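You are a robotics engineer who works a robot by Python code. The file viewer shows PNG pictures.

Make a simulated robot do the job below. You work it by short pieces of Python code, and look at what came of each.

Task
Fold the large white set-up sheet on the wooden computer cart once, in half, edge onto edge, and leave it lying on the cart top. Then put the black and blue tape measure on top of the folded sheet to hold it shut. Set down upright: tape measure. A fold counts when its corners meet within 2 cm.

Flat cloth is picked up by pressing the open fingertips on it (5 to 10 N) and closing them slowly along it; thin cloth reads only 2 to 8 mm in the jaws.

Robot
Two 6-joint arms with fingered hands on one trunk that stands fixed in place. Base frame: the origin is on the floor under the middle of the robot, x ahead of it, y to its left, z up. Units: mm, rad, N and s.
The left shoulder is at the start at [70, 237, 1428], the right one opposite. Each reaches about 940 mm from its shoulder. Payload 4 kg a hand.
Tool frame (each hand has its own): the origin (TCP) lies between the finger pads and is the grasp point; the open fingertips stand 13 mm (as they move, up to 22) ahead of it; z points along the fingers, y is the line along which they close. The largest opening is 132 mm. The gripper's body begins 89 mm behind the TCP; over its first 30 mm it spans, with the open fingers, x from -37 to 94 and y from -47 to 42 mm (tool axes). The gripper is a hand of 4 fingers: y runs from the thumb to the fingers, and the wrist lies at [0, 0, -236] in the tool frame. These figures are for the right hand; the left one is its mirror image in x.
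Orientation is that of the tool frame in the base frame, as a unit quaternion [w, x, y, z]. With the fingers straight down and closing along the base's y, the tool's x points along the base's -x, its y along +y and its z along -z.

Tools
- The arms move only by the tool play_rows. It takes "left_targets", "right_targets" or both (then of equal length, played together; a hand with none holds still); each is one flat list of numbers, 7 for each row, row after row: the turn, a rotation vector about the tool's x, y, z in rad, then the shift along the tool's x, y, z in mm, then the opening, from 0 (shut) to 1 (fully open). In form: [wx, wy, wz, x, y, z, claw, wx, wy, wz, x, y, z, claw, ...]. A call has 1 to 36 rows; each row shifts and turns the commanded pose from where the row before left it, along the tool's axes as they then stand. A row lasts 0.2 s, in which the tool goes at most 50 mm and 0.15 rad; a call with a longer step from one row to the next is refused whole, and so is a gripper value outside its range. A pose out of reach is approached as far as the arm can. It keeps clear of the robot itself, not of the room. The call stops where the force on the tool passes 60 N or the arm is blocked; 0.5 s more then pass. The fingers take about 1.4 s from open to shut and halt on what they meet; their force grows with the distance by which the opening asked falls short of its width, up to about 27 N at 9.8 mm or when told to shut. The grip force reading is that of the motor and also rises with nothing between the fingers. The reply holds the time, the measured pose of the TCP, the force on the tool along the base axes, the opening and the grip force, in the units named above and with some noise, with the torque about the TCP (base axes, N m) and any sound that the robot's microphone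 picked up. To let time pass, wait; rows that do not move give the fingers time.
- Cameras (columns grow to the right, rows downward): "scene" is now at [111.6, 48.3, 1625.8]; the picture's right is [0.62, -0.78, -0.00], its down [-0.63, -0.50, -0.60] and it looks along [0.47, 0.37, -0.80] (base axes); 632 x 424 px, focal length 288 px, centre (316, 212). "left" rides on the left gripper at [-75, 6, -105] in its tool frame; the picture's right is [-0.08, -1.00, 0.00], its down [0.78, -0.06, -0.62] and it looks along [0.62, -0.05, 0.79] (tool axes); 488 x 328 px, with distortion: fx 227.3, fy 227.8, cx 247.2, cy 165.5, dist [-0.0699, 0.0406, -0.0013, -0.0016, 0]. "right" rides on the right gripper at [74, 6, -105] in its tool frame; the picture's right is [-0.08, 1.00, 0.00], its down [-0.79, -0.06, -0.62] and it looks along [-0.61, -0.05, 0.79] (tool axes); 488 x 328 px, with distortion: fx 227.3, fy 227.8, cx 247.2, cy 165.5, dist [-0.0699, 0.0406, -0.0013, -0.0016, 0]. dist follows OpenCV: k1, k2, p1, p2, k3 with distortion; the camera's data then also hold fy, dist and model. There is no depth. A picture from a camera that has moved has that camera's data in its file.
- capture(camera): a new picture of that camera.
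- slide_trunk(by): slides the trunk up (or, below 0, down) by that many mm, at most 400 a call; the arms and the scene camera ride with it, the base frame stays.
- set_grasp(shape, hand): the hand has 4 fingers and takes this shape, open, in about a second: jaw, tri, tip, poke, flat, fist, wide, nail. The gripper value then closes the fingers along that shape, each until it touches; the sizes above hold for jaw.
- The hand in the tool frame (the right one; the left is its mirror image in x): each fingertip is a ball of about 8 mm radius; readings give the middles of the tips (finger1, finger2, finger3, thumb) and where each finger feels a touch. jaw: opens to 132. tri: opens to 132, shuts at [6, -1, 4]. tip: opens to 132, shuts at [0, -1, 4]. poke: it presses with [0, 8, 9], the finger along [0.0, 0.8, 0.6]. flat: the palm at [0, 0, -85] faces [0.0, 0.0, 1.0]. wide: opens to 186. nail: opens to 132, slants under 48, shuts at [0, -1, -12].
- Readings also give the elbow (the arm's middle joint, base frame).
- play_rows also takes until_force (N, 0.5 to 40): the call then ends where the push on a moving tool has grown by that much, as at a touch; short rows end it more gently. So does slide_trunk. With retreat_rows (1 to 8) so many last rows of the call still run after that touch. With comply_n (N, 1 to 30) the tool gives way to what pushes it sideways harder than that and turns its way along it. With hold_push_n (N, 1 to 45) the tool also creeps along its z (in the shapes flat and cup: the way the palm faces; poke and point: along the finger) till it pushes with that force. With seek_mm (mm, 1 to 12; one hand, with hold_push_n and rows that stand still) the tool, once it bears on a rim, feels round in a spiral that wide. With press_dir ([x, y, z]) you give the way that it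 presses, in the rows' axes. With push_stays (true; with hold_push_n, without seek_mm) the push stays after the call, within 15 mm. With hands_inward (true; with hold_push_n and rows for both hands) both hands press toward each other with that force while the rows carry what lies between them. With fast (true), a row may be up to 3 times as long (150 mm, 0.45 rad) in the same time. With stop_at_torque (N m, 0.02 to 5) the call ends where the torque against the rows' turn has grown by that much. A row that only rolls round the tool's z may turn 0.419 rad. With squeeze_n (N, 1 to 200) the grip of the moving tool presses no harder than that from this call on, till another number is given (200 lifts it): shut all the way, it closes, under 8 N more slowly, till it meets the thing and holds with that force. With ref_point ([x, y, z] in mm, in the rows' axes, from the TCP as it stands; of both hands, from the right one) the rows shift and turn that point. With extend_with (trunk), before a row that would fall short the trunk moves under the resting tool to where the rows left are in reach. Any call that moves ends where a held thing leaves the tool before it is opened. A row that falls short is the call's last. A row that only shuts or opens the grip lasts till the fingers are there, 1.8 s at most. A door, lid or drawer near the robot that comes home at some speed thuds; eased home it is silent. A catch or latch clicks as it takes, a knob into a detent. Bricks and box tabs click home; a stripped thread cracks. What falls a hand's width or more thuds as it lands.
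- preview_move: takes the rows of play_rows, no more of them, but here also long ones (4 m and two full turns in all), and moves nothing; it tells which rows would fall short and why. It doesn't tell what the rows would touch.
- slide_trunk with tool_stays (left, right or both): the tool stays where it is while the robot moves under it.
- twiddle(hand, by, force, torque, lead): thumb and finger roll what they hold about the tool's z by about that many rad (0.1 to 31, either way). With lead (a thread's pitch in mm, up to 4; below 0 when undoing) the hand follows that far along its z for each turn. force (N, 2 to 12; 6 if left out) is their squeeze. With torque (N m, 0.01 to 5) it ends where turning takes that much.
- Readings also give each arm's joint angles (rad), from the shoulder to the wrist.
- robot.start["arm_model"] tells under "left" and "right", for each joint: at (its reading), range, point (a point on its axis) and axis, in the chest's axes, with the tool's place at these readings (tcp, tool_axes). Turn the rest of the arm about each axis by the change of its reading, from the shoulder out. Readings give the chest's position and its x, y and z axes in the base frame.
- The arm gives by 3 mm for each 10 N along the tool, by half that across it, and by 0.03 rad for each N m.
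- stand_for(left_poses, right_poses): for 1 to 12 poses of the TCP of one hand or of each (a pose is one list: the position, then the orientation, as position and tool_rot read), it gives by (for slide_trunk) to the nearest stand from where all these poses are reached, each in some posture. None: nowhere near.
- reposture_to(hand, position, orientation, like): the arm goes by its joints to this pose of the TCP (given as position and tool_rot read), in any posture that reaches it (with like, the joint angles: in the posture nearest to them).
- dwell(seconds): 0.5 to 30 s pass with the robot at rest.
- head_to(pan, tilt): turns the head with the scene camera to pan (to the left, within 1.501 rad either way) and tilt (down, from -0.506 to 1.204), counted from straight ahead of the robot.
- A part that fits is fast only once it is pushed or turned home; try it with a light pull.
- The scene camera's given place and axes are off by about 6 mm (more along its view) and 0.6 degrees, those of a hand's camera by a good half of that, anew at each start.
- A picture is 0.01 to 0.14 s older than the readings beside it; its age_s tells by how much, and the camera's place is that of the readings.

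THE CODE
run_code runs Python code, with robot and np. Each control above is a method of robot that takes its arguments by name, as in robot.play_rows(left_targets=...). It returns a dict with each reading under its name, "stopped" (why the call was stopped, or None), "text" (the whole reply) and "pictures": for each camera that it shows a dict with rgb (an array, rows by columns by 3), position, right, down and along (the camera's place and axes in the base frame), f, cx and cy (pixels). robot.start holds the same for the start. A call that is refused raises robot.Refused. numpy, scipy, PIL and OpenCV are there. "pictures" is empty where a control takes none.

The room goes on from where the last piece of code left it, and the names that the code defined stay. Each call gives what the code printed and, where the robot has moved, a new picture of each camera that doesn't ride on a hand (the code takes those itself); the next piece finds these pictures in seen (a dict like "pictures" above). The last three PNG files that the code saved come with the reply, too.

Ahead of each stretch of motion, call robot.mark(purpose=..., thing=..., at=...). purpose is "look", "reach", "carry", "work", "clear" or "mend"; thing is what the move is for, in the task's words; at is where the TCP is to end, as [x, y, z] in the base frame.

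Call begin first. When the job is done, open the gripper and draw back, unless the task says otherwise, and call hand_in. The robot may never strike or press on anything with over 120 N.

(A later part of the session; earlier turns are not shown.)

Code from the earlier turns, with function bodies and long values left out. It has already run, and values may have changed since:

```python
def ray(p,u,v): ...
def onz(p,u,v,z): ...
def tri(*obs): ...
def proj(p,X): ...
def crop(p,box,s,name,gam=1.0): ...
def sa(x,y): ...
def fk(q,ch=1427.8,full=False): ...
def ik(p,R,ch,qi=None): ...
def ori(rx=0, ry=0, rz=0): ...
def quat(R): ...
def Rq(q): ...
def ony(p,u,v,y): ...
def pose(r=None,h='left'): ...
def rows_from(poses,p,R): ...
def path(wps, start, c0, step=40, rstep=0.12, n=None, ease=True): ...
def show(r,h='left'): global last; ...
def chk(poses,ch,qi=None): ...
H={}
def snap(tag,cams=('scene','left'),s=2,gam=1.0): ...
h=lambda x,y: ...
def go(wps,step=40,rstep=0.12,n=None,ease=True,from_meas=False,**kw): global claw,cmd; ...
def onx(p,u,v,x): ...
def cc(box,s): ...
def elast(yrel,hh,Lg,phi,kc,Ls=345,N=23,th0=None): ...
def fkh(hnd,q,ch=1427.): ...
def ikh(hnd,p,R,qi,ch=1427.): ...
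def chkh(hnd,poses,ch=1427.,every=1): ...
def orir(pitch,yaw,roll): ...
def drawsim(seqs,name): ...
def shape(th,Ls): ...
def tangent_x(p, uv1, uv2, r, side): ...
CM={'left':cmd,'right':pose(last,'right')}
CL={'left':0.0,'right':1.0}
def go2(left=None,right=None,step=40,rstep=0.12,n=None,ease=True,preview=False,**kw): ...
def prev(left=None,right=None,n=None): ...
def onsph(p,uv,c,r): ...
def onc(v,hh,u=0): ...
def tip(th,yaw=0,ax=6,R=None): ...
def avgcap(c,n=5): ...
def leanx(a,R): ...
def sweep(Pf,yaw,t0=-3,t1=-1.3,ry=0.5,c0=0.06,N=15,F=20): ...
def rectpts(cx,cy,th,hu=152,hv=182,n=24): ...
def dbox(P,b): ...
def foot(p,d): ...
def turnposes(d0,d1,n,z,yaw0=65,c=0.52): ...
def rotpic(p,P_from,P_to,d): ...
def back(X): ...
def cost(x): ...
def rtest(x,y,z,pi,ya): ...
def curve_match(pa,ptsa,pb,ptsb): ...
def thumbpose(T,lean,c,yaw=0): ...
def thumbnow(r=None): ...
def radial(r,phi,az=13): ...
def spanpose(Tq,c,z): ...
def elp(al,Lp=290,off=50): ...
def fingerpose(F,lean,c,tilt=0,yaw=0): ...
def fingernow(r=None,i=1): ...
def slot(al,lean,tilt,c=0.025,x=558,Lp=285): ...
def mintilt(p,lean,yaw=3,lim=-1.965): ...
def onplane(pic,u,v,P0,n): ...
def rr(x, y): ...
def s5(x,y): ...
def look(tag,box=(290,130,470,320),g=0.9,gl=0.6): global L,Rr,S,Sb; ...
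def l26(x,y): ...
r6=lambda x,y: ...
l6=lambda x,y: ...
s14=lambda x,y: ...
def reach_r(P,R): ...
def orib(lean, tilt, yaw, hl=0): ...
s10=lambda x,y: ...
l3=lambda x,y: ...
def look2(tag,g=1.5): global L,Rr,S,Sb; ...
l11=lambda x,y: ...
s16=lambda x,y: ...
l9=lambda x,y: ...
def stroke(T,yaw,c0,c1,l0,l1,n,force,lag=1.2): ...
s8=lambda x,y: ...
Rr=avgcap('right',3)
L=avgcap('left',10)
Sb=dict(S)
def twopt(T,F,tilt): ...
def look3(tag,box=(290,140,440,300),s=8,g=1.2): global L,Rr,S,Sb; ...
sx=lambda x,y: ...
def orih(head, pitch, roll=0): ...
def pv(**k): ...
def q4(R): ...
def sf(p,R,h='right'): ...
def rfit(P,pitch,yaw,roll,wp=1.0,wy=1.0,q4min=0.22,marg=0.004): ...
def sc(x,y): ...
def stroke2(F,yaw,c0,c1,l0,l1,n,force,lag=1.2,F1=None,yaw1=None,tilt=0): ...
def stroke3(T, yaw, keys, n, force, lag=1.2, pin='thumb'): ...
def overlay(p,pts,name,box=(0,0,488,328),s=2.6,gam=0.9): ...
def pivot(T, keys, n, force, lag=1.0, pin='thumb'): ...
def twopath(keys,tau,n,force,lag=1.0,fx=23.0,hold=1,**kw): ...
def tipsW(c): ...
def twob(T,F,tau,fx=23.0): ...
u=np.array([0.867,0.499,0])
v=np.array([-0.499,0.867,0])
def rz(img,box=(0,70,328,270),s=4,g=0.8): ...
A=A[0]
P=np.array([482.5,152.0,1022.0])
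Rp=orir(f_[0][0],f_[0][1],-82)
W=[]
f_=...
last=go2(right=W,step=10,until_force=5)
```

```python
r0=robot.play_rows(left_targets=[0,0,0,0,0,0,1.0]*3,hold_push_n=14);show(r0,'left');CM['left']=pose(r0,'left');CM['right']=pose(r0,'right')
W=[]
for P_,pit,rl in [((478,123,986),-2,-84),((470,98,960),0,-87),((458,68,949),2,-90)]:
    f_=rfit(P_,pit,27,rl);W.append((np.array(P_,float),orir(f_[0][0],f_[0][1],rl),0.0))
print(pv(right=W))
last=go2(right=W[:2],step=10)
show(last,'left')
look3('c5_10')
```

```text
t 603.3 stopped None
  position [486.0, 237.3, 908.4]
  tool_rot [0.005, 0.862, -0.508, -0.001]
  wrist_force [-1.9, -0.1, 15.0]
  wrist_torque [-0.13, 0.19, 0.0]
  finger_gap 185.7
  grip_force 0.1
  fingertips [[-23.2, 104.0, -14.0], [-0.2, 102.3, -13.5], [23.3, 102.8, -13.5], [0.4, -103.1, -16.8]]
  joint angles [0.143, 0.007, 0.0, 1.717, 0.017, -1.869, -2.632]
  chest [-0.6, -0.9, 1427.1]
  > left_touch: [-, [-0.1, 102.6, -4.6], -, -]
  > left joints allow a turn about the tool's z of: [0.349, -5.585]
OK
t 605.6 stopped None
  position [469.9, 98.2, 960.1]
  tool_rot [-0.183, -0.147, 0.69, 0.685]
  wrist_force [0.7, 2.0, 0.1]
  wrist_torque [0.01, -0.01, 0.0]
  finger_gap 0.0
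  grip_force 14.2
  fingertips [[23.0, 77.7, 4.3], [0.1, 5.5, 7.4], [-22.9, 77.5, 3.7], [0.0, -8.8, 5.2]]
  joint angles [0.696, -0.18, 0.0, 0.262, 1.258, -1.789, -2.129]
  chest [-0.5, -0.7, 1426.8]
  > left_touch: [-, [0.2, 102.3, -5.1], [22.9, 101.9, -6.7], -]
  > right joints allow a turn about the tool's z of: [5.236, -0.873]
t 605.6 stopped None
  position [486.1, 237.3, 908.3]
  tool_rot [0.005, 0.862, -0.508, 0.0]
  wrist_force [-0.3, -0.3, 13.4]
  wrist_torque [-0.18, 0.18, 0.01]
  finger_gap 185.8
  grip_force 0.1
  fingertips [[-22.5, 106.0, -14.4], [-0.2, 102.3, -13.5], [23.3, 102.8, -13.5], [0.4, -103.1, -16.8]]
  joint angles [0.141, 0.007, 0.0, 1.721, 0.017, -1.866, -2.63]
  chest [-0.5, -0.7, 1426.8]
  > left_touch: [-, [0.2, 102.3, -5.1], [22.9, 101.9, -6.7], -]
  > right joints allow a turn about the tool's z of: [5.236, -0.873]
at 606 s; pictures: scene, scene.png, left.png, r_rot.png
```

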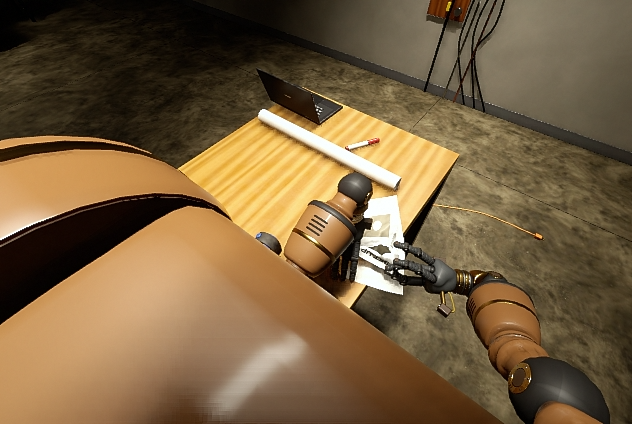

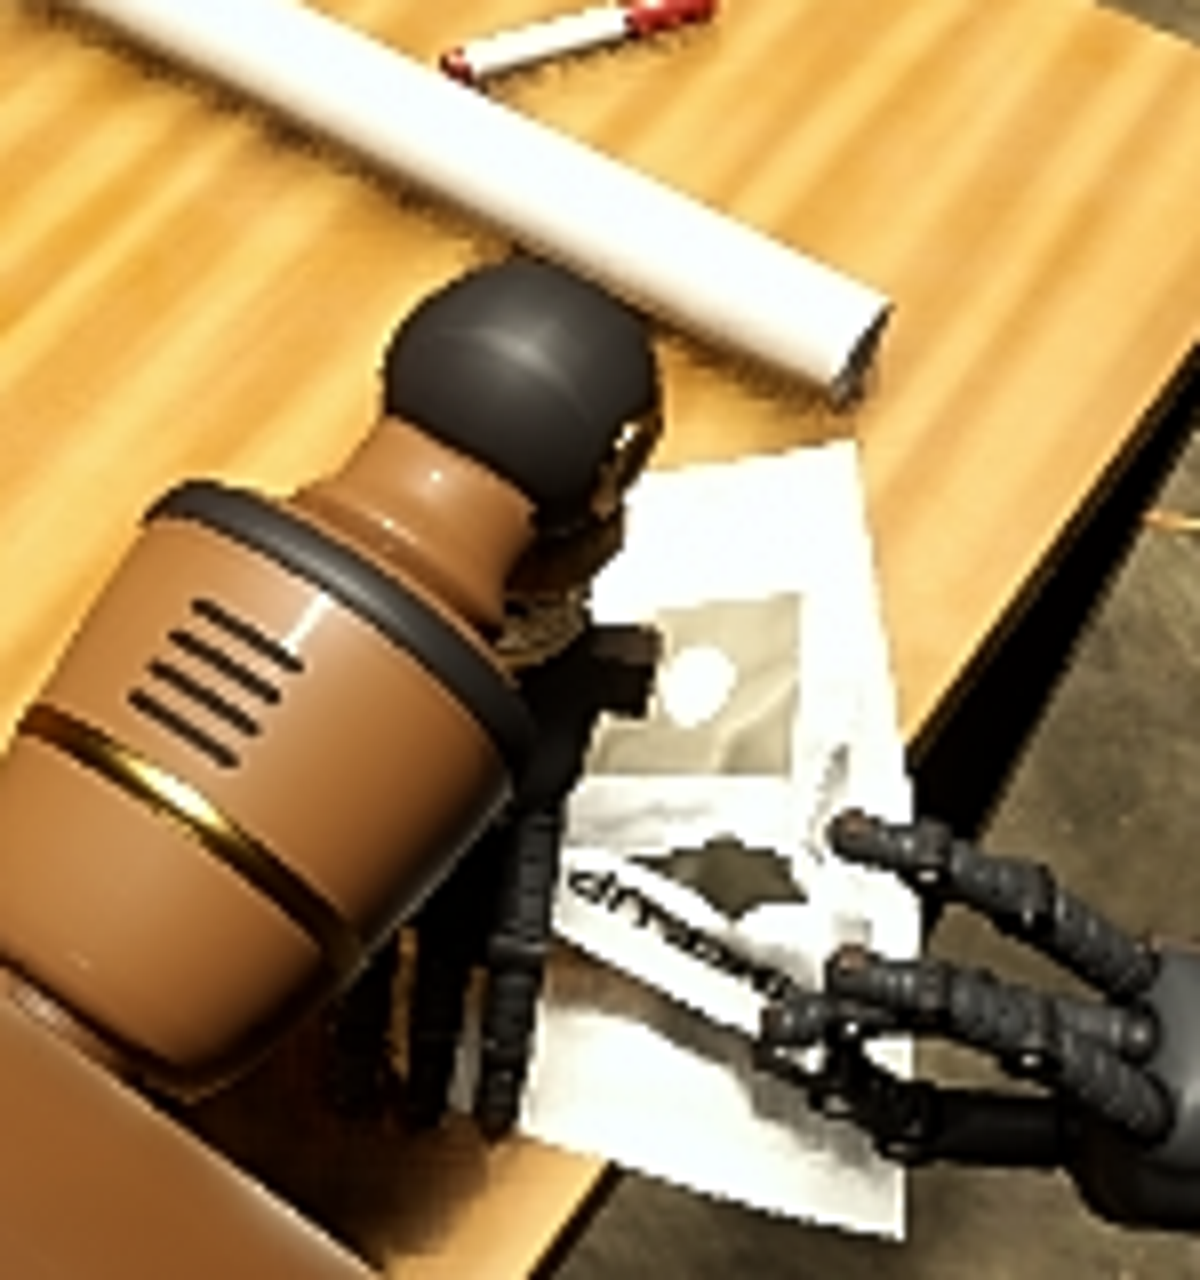

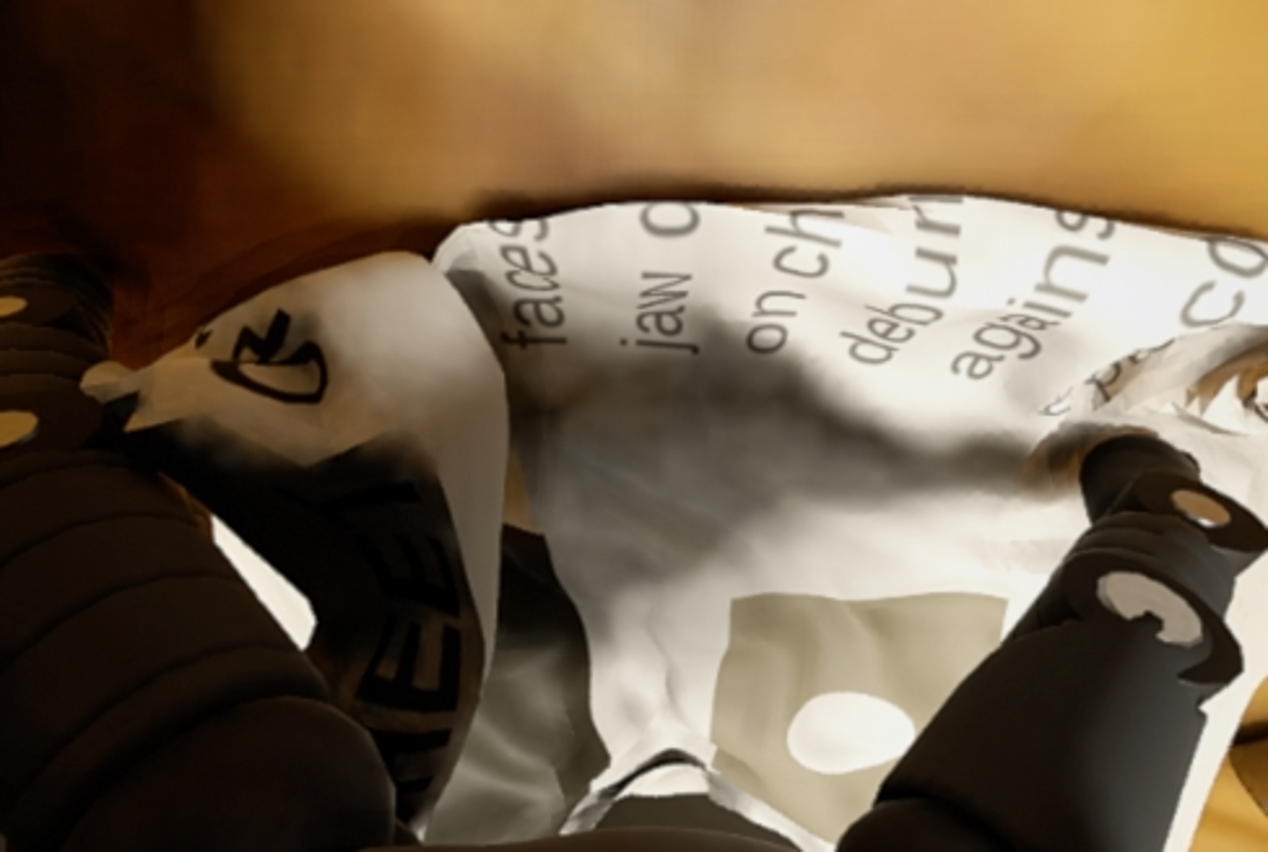

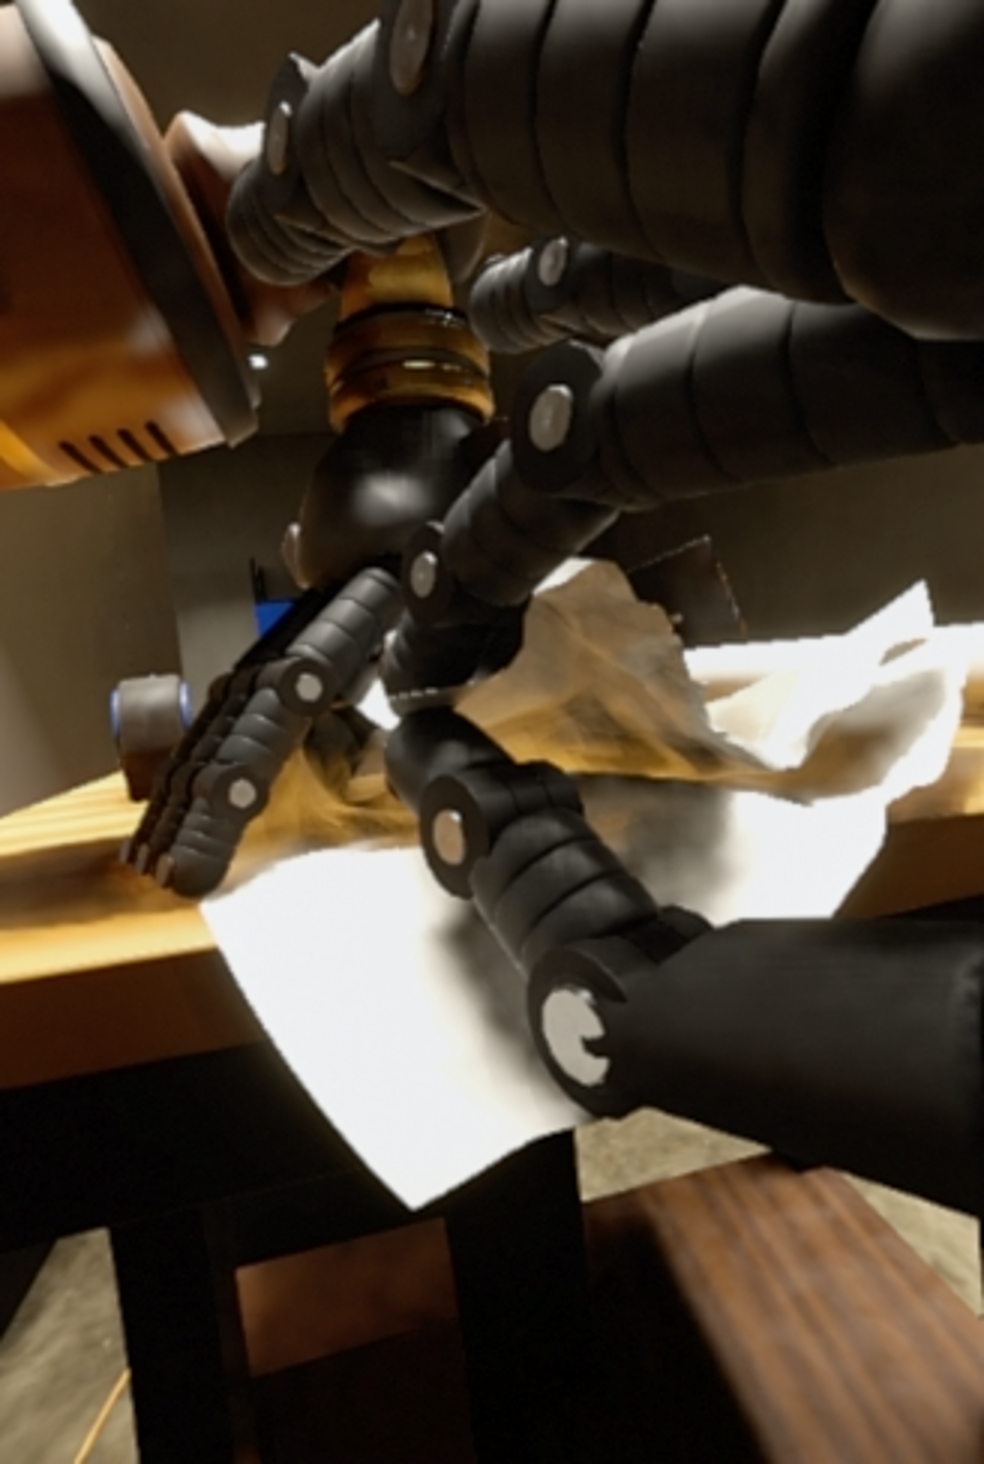

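```python
CM['left']=pose(last,'left')
p0,R0=CM['left']
W=[(p0+np.array([-3,0,35.]),orib(0,3,-240),0.97),(np.array([478,255,1005.]),orib(-3,11,-240),0.85)]
print(pv(left=W))
robot.mark(purpose='reach',thing='set-up sheet',at=[478,255,1005])
last=go2(left=W,step=18)
show(last,'right')
look3('c5_11')
```

```text
OK
t 607.9 stopped None
  position [477.6, 255.1, 998.3]
  tool_rot [-0.027, 0.863, -0.496, 0.094]
  wrist_force [0.0, -0.6, -0.7]
  wrist_torque [0.02, -0.03, -0.03]
  finger_gap 156.8
  grip_force 0.0
  fingertips [[-22.5, 87.5, -3.1], [0.4, 87.3, -3.6], [23.1, 87.3, -3.1], [-0.8, -90.4, -5.0]]
  joint angles [0.073, 0.133, 0.0, 2.066, 0.192, -1.939, -2.525]
  chest [-0.5, -0.1, 1426.9]
  > left joints allow a turn about the tool's z of: [0.349, -5.411]
t 607.9 stopped None
  position [471.7, 98.6, 958.0]
  tool_rot [-0.18, -0.151, 0.692, 0.683]
  wrist_force [0.1, 0.7, 0.4]
  wrist_torque [0.0, -0.02, 0.01]
  finger_gap 0.0
  grip_force 13.4
  fingertips [[23.0, 77.7, 4.3], [-0.1, 6.3, 6.3], [-22.9, 77.5, 3.7], [0.0, -8.8, 5.2]]
  joint angles [0.667, -0.18, 0.0, 0.325, 1.255, -1.796, -2.11]
  chest [-0.5, -0.1, 1426.9]
  > left joints allow a turn about the tool's z of: [0.349, -5.411]
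at 608 s; pictures: scene, scene.png, left.png, r_rot.png
```

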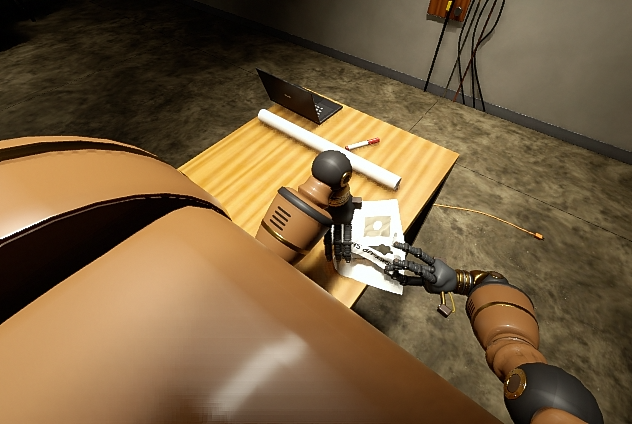

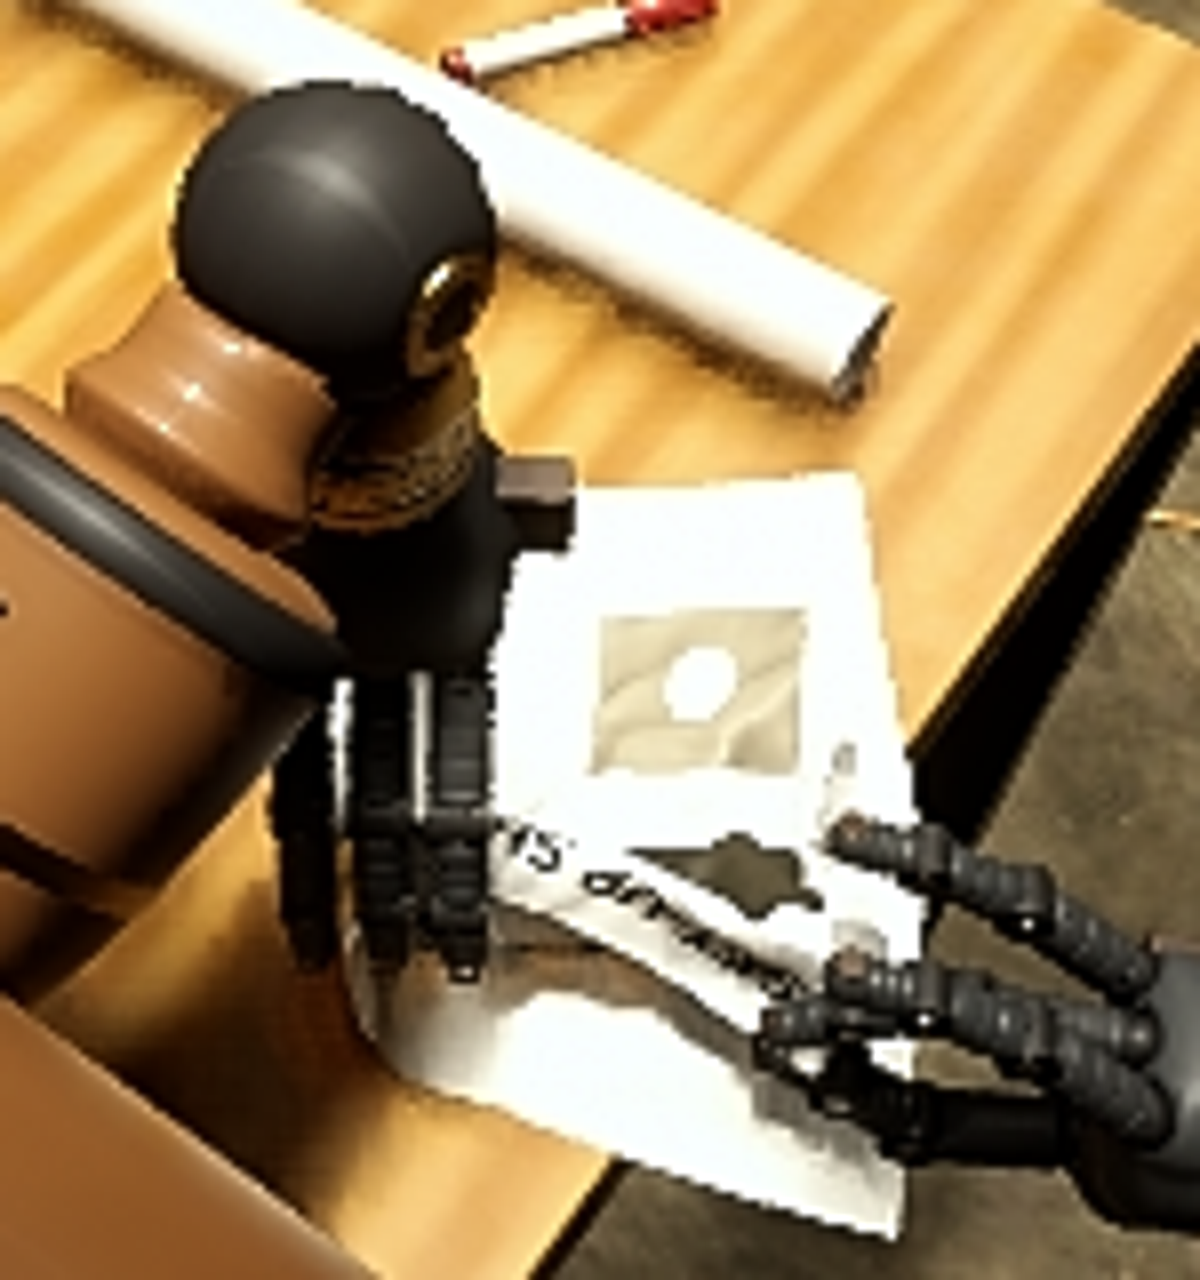

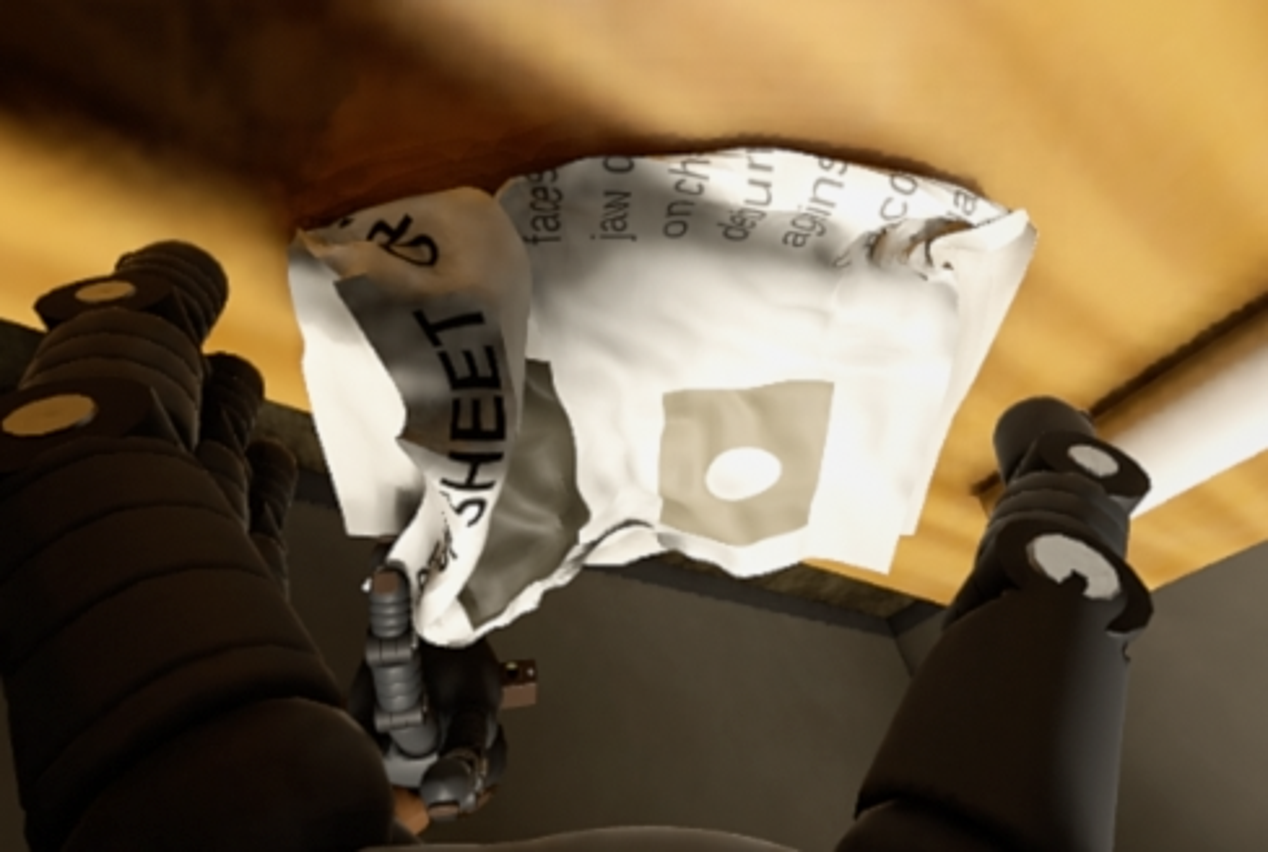

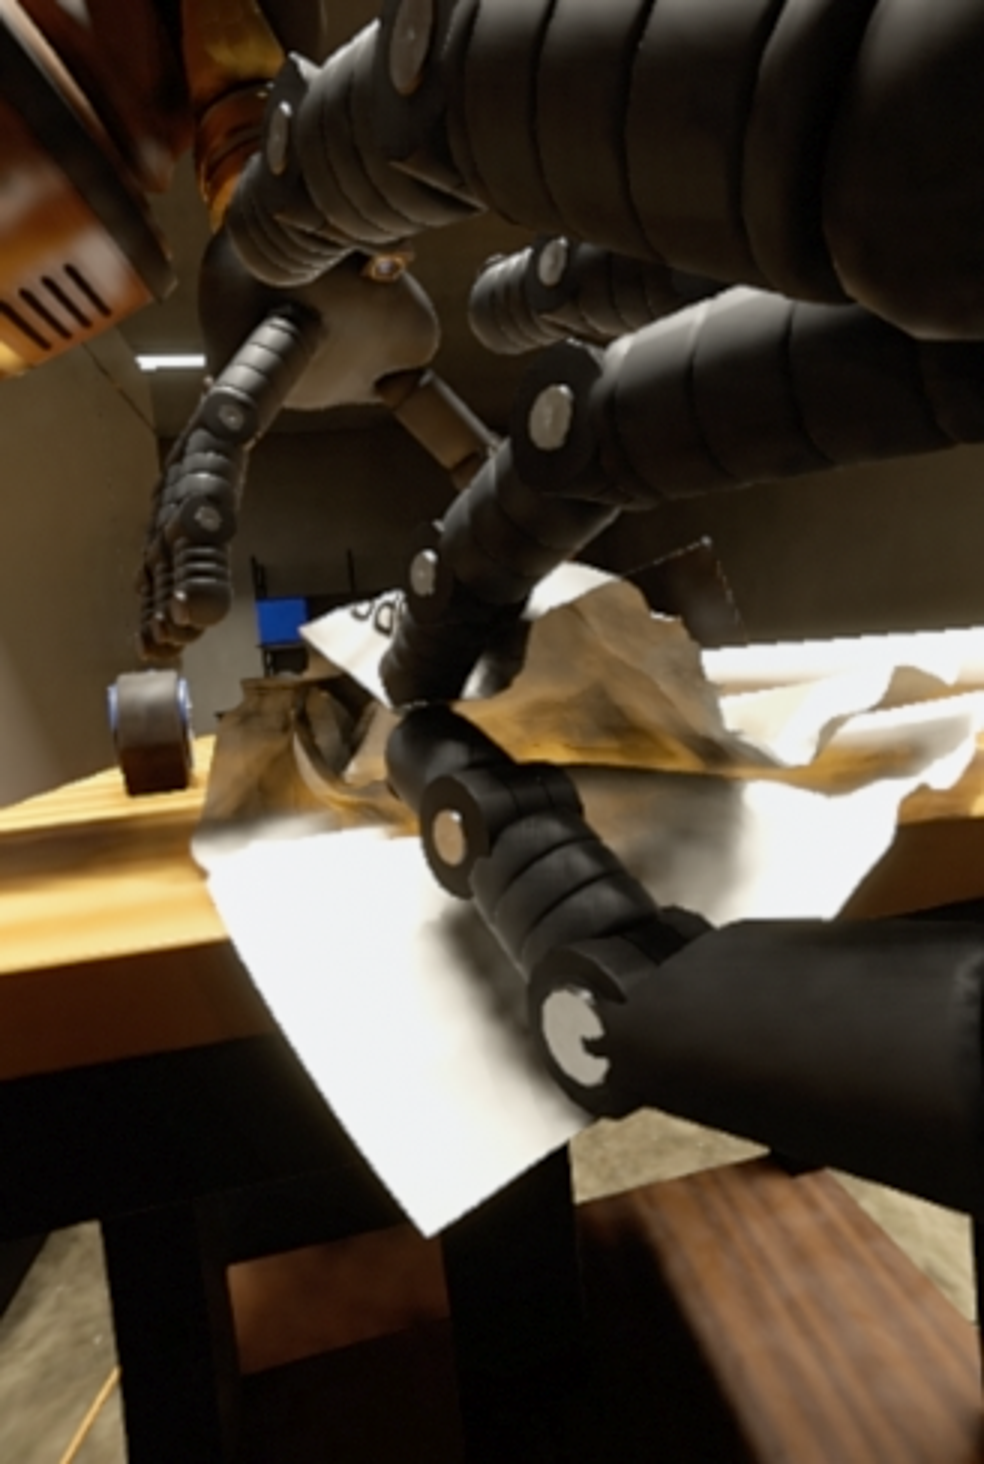

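```python
def T3(s=None,l=None,r=None):
    o=[]
    if s:o.append((Sb,*sc(*s)))
    if l:o.append((L,*l26(*l)))
    if r:o.append((Rr,*rr(*r)))
    X,e=tri(*o);return X.round(0),np.round(e,1)
print('Bnear',T3((897,1240),(348,535),(430,1238)),T3(None,(348,535),(430,1238)))
print('kink2',T3(None,(400,440),(302,630)))
print('kink1',T3(None,(335,280),(245,680)),T3(None,(335,280),(300,690)))
print('tube',T3(None,(300,232),(220,715)),T3(None,(300,232),(245,680)))
print('base',T3(None,(290,255),(195,850)),T3(None,(303,365),(210,880)),T3(None,(290,262),(220,715)))
print('Afar',T3((862,476),(889,572)),'Bfar',T3((862,476),(914,535)))
print('humptop',T3(None,(445,645),(570,562)))
for nm,p in dict(kink=(492,195),fb=(540,172),jb=(620,157),ob=(700,150),db=(760,148),ab=(830,160),pb=(905,173),far=(1030,215),f=(543,240),j=(612,238),o=(675,235),d=(735,240),a=(795,243),knot=(930,250),rect1=(663,392),rect2=(835,381)).items():
    print(nm,[onz(L,*l26(*p),z).round(0)[:2] for z in (920,935,950)])
crop(L,(95,45,255,260),6,'a.png',0.7)
rz(Rr,(30,170,200,320),7,0.7).save('b.png')
```

```text
Bnear (array([455.,  43., 907.]), array([1.1, 1.7, 2.3])) (array([455.,  42., 907.]), array([1.9, 1.9]))
kink2 (array([436., 210., 988.]), array([2.3, 2.3]))
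kink1 (array([412., 235., 973.]), array([1.9, 1.9])) (array([421., 233., 968.]), array([7.9, 7.9]))
tube (array([401., 234., 961.]), array([1.9, 1.9])) (array([406., 244., 973.]), array([1.8, 1.8]))
base (array([396., 198., 920.]), array([2.2, 2.2])) (array([410., 156., 920.]), array([2.3, 2.3])) (array([402., 226., 961.]), array([1.1, 1.1]))
Afar (array([679., 193., 962.]), array([2.5, 2.5])) Bfar (array([704., 201., 937.]), array([0.3, 0.3]))
humptop (array([493., 100., 986.]), array([1.9, 1.9]))
kink [array([442., 246.]), array([440., 253.]), array([437., 259.])]
fb [array([450., 259.]), array([447., 265.]), array([444., 270.])]
jb [array([467., 275.]), array([463., 279.]), array([458., 283.])]
ob [array([486., 289.]), array([480., 292.]), array([474., 295.])]
db [array([501., 299.]), array([493., 301.]), array([486., 303.])]
ab [array([521., 309.]), array([512., 310.]), array([503., 311.])]
pb [array([545., 319.]), array([534., 320.]), array([523., 320.])]
far [array([597., 336.]), array([581., 334.]), array([565., 333.])]
f [array([461., 241.]), array([457., 248.]), array([453., 255.])]
j [array([479., 253.]), array([474., 259.]), array([468., 265.])]
o [array([496., 264.]), array([489., 269.]), array([482., 274.])]
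d [array([514., 273.]), array([505., 277.]), array([497., 282.])]
a [array([532., 283.]), array([522., 286.]), array([512., 290.])]
knot [array([576., 308.]), array([562., 309.]), array([548., 310.])]
rect1 [array([533., 208.]), array([522., 218.]), array([512., 228.])]
rect2 [array([593., 248.]), array([578., 254.]), array([562., 261.])]
at 608 s; pictures: a.png, b.png
```

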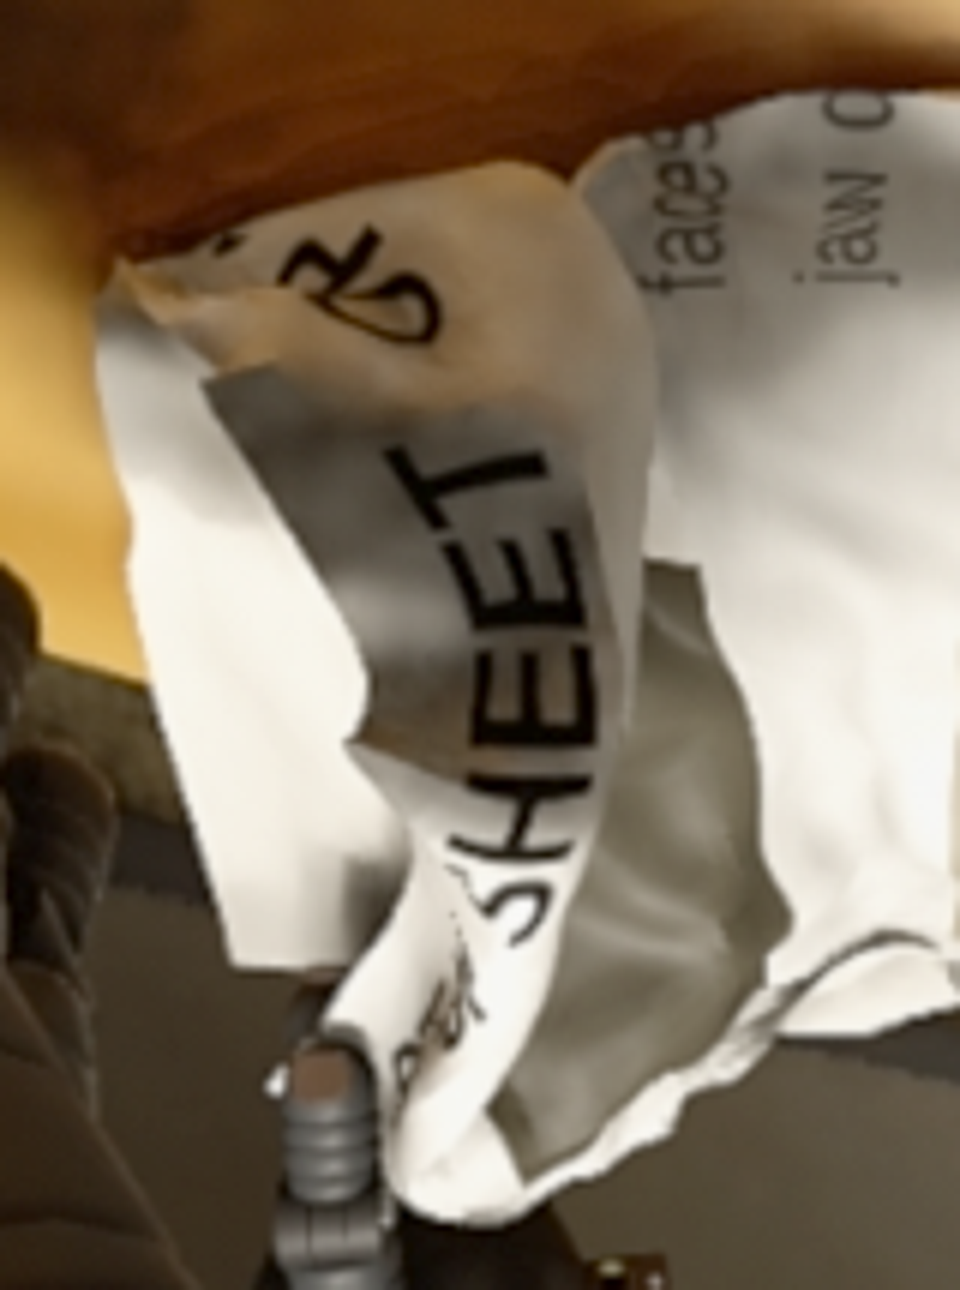

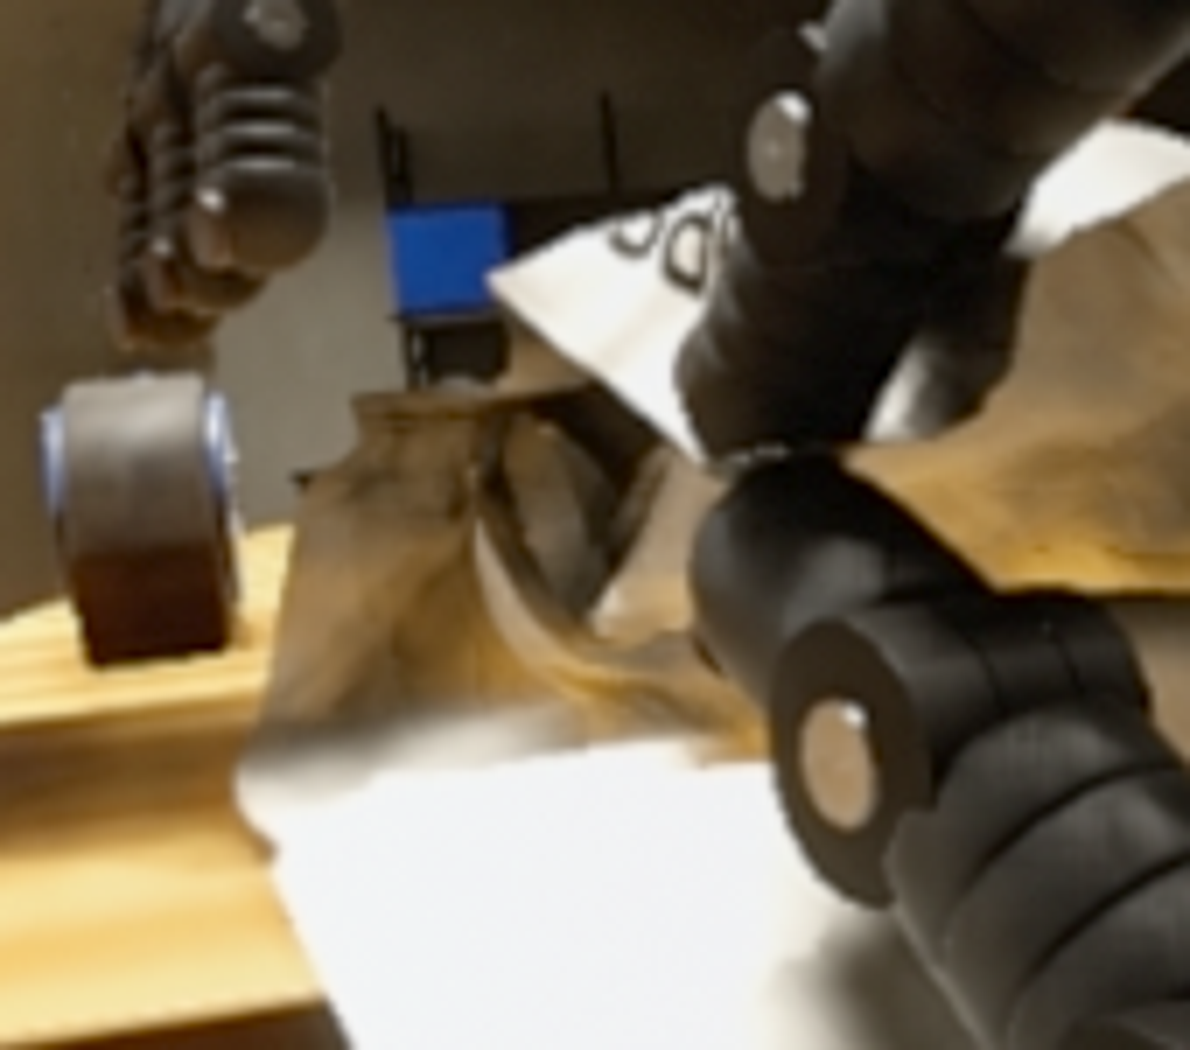

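```python
def XY(uu,vv,z): return np.array([0.866*uu-0.5*vv,0.5*uu+0.866*vv,z])
def UV(p): return np.array([0.866*p[0]+0.5*p[1],-0.5*p[0]+0.866*p[1],p[2]]).round(0)
def fpose(F,lean,tilt,c,yaw=-240):
    R=orib(lean,tilt,yaw);b=tipsW(c)[1].copy();b[0]=0
    return (np.array(F,float)-R@b,R,c)
print([UV(fingernow(i=i)) for i in range(3)],UV(thumbnow()))
for t in (11,13,15,17):
    W=[fpose(XY(460,-16,1006),0,t,0.84),fpose(XY(495,-11,1010),2,t,0.82)]
    print(t,W[-1][0].round(0),pv(left=W))
```

```text
[array([454.,   4., 986.]), array([454., -19., 990.]), array([454., -42., 992.])] [ 630.  -15. 1016.]
11 [ 506.  280. 1026.] OK
13 [ 506.  280. 1029.] OK
15 [ 505.  280. 1031.] OK
17 [ 504.  280. 1034.] OK
at 608 s; pictures: scene
```

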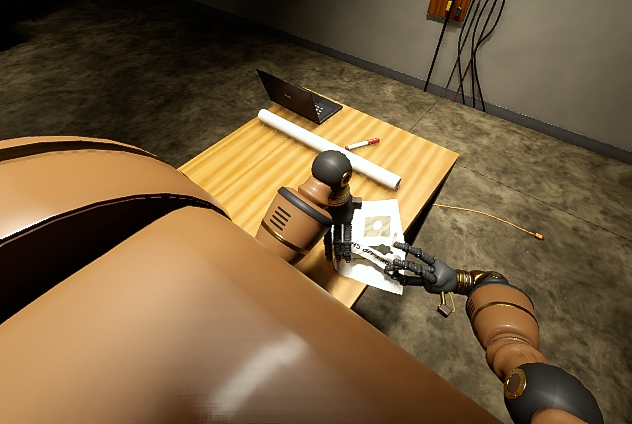

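```python
W=[fpose(XY(462,-16,1006),-1,11,0.84),fpose(XY(494,-12,1008),0,10,0.82)]
print(pv(left=W))
robot.mark(purpose='reach',thing='set-up sheet',at=[float(x) for x in W[-1][0]])
last=go2(left=W,n=6)
print([UV(fingernow(i=i)) for i in range(3)],UV(thumbnow()))
look3('c5_12')
```

```text
OK
t 609.4 stopped None
  position [506.0, 278.3, 1014.8]
  tool_rot [-0.043, 0.862, -0.499, 0.075]
  wrist_force [0.2, 0.2, -0.2]
  wrist_torque [0.01, 0.03, 0.01]
  finger_gap 152.3
  grip_force 0.1
  fingertips [[-23.3, 83.5, -1.0], [0.6, 84.6, -0.8], [23.3, 83.8, -1.5], [-1.1, -86.2, -3.1]]
  joint angles [0.18, 0.166, 0.0, 1.984, 0.18, -1.983, -2.548]
  chest [-0.6, -0.3, 1426.9]
  > left joints allow a turn about the tool's z of: [0.349, -5.411]
[array([ 495.,   11., 1001.]), array([ 494.,  -13., 1003.]), array([ 494.,  -35., 1006.])] [ 662.  -10. 1031.]
at 609 s; pictures: scene, scene.png, left.png, r_rot.png
```

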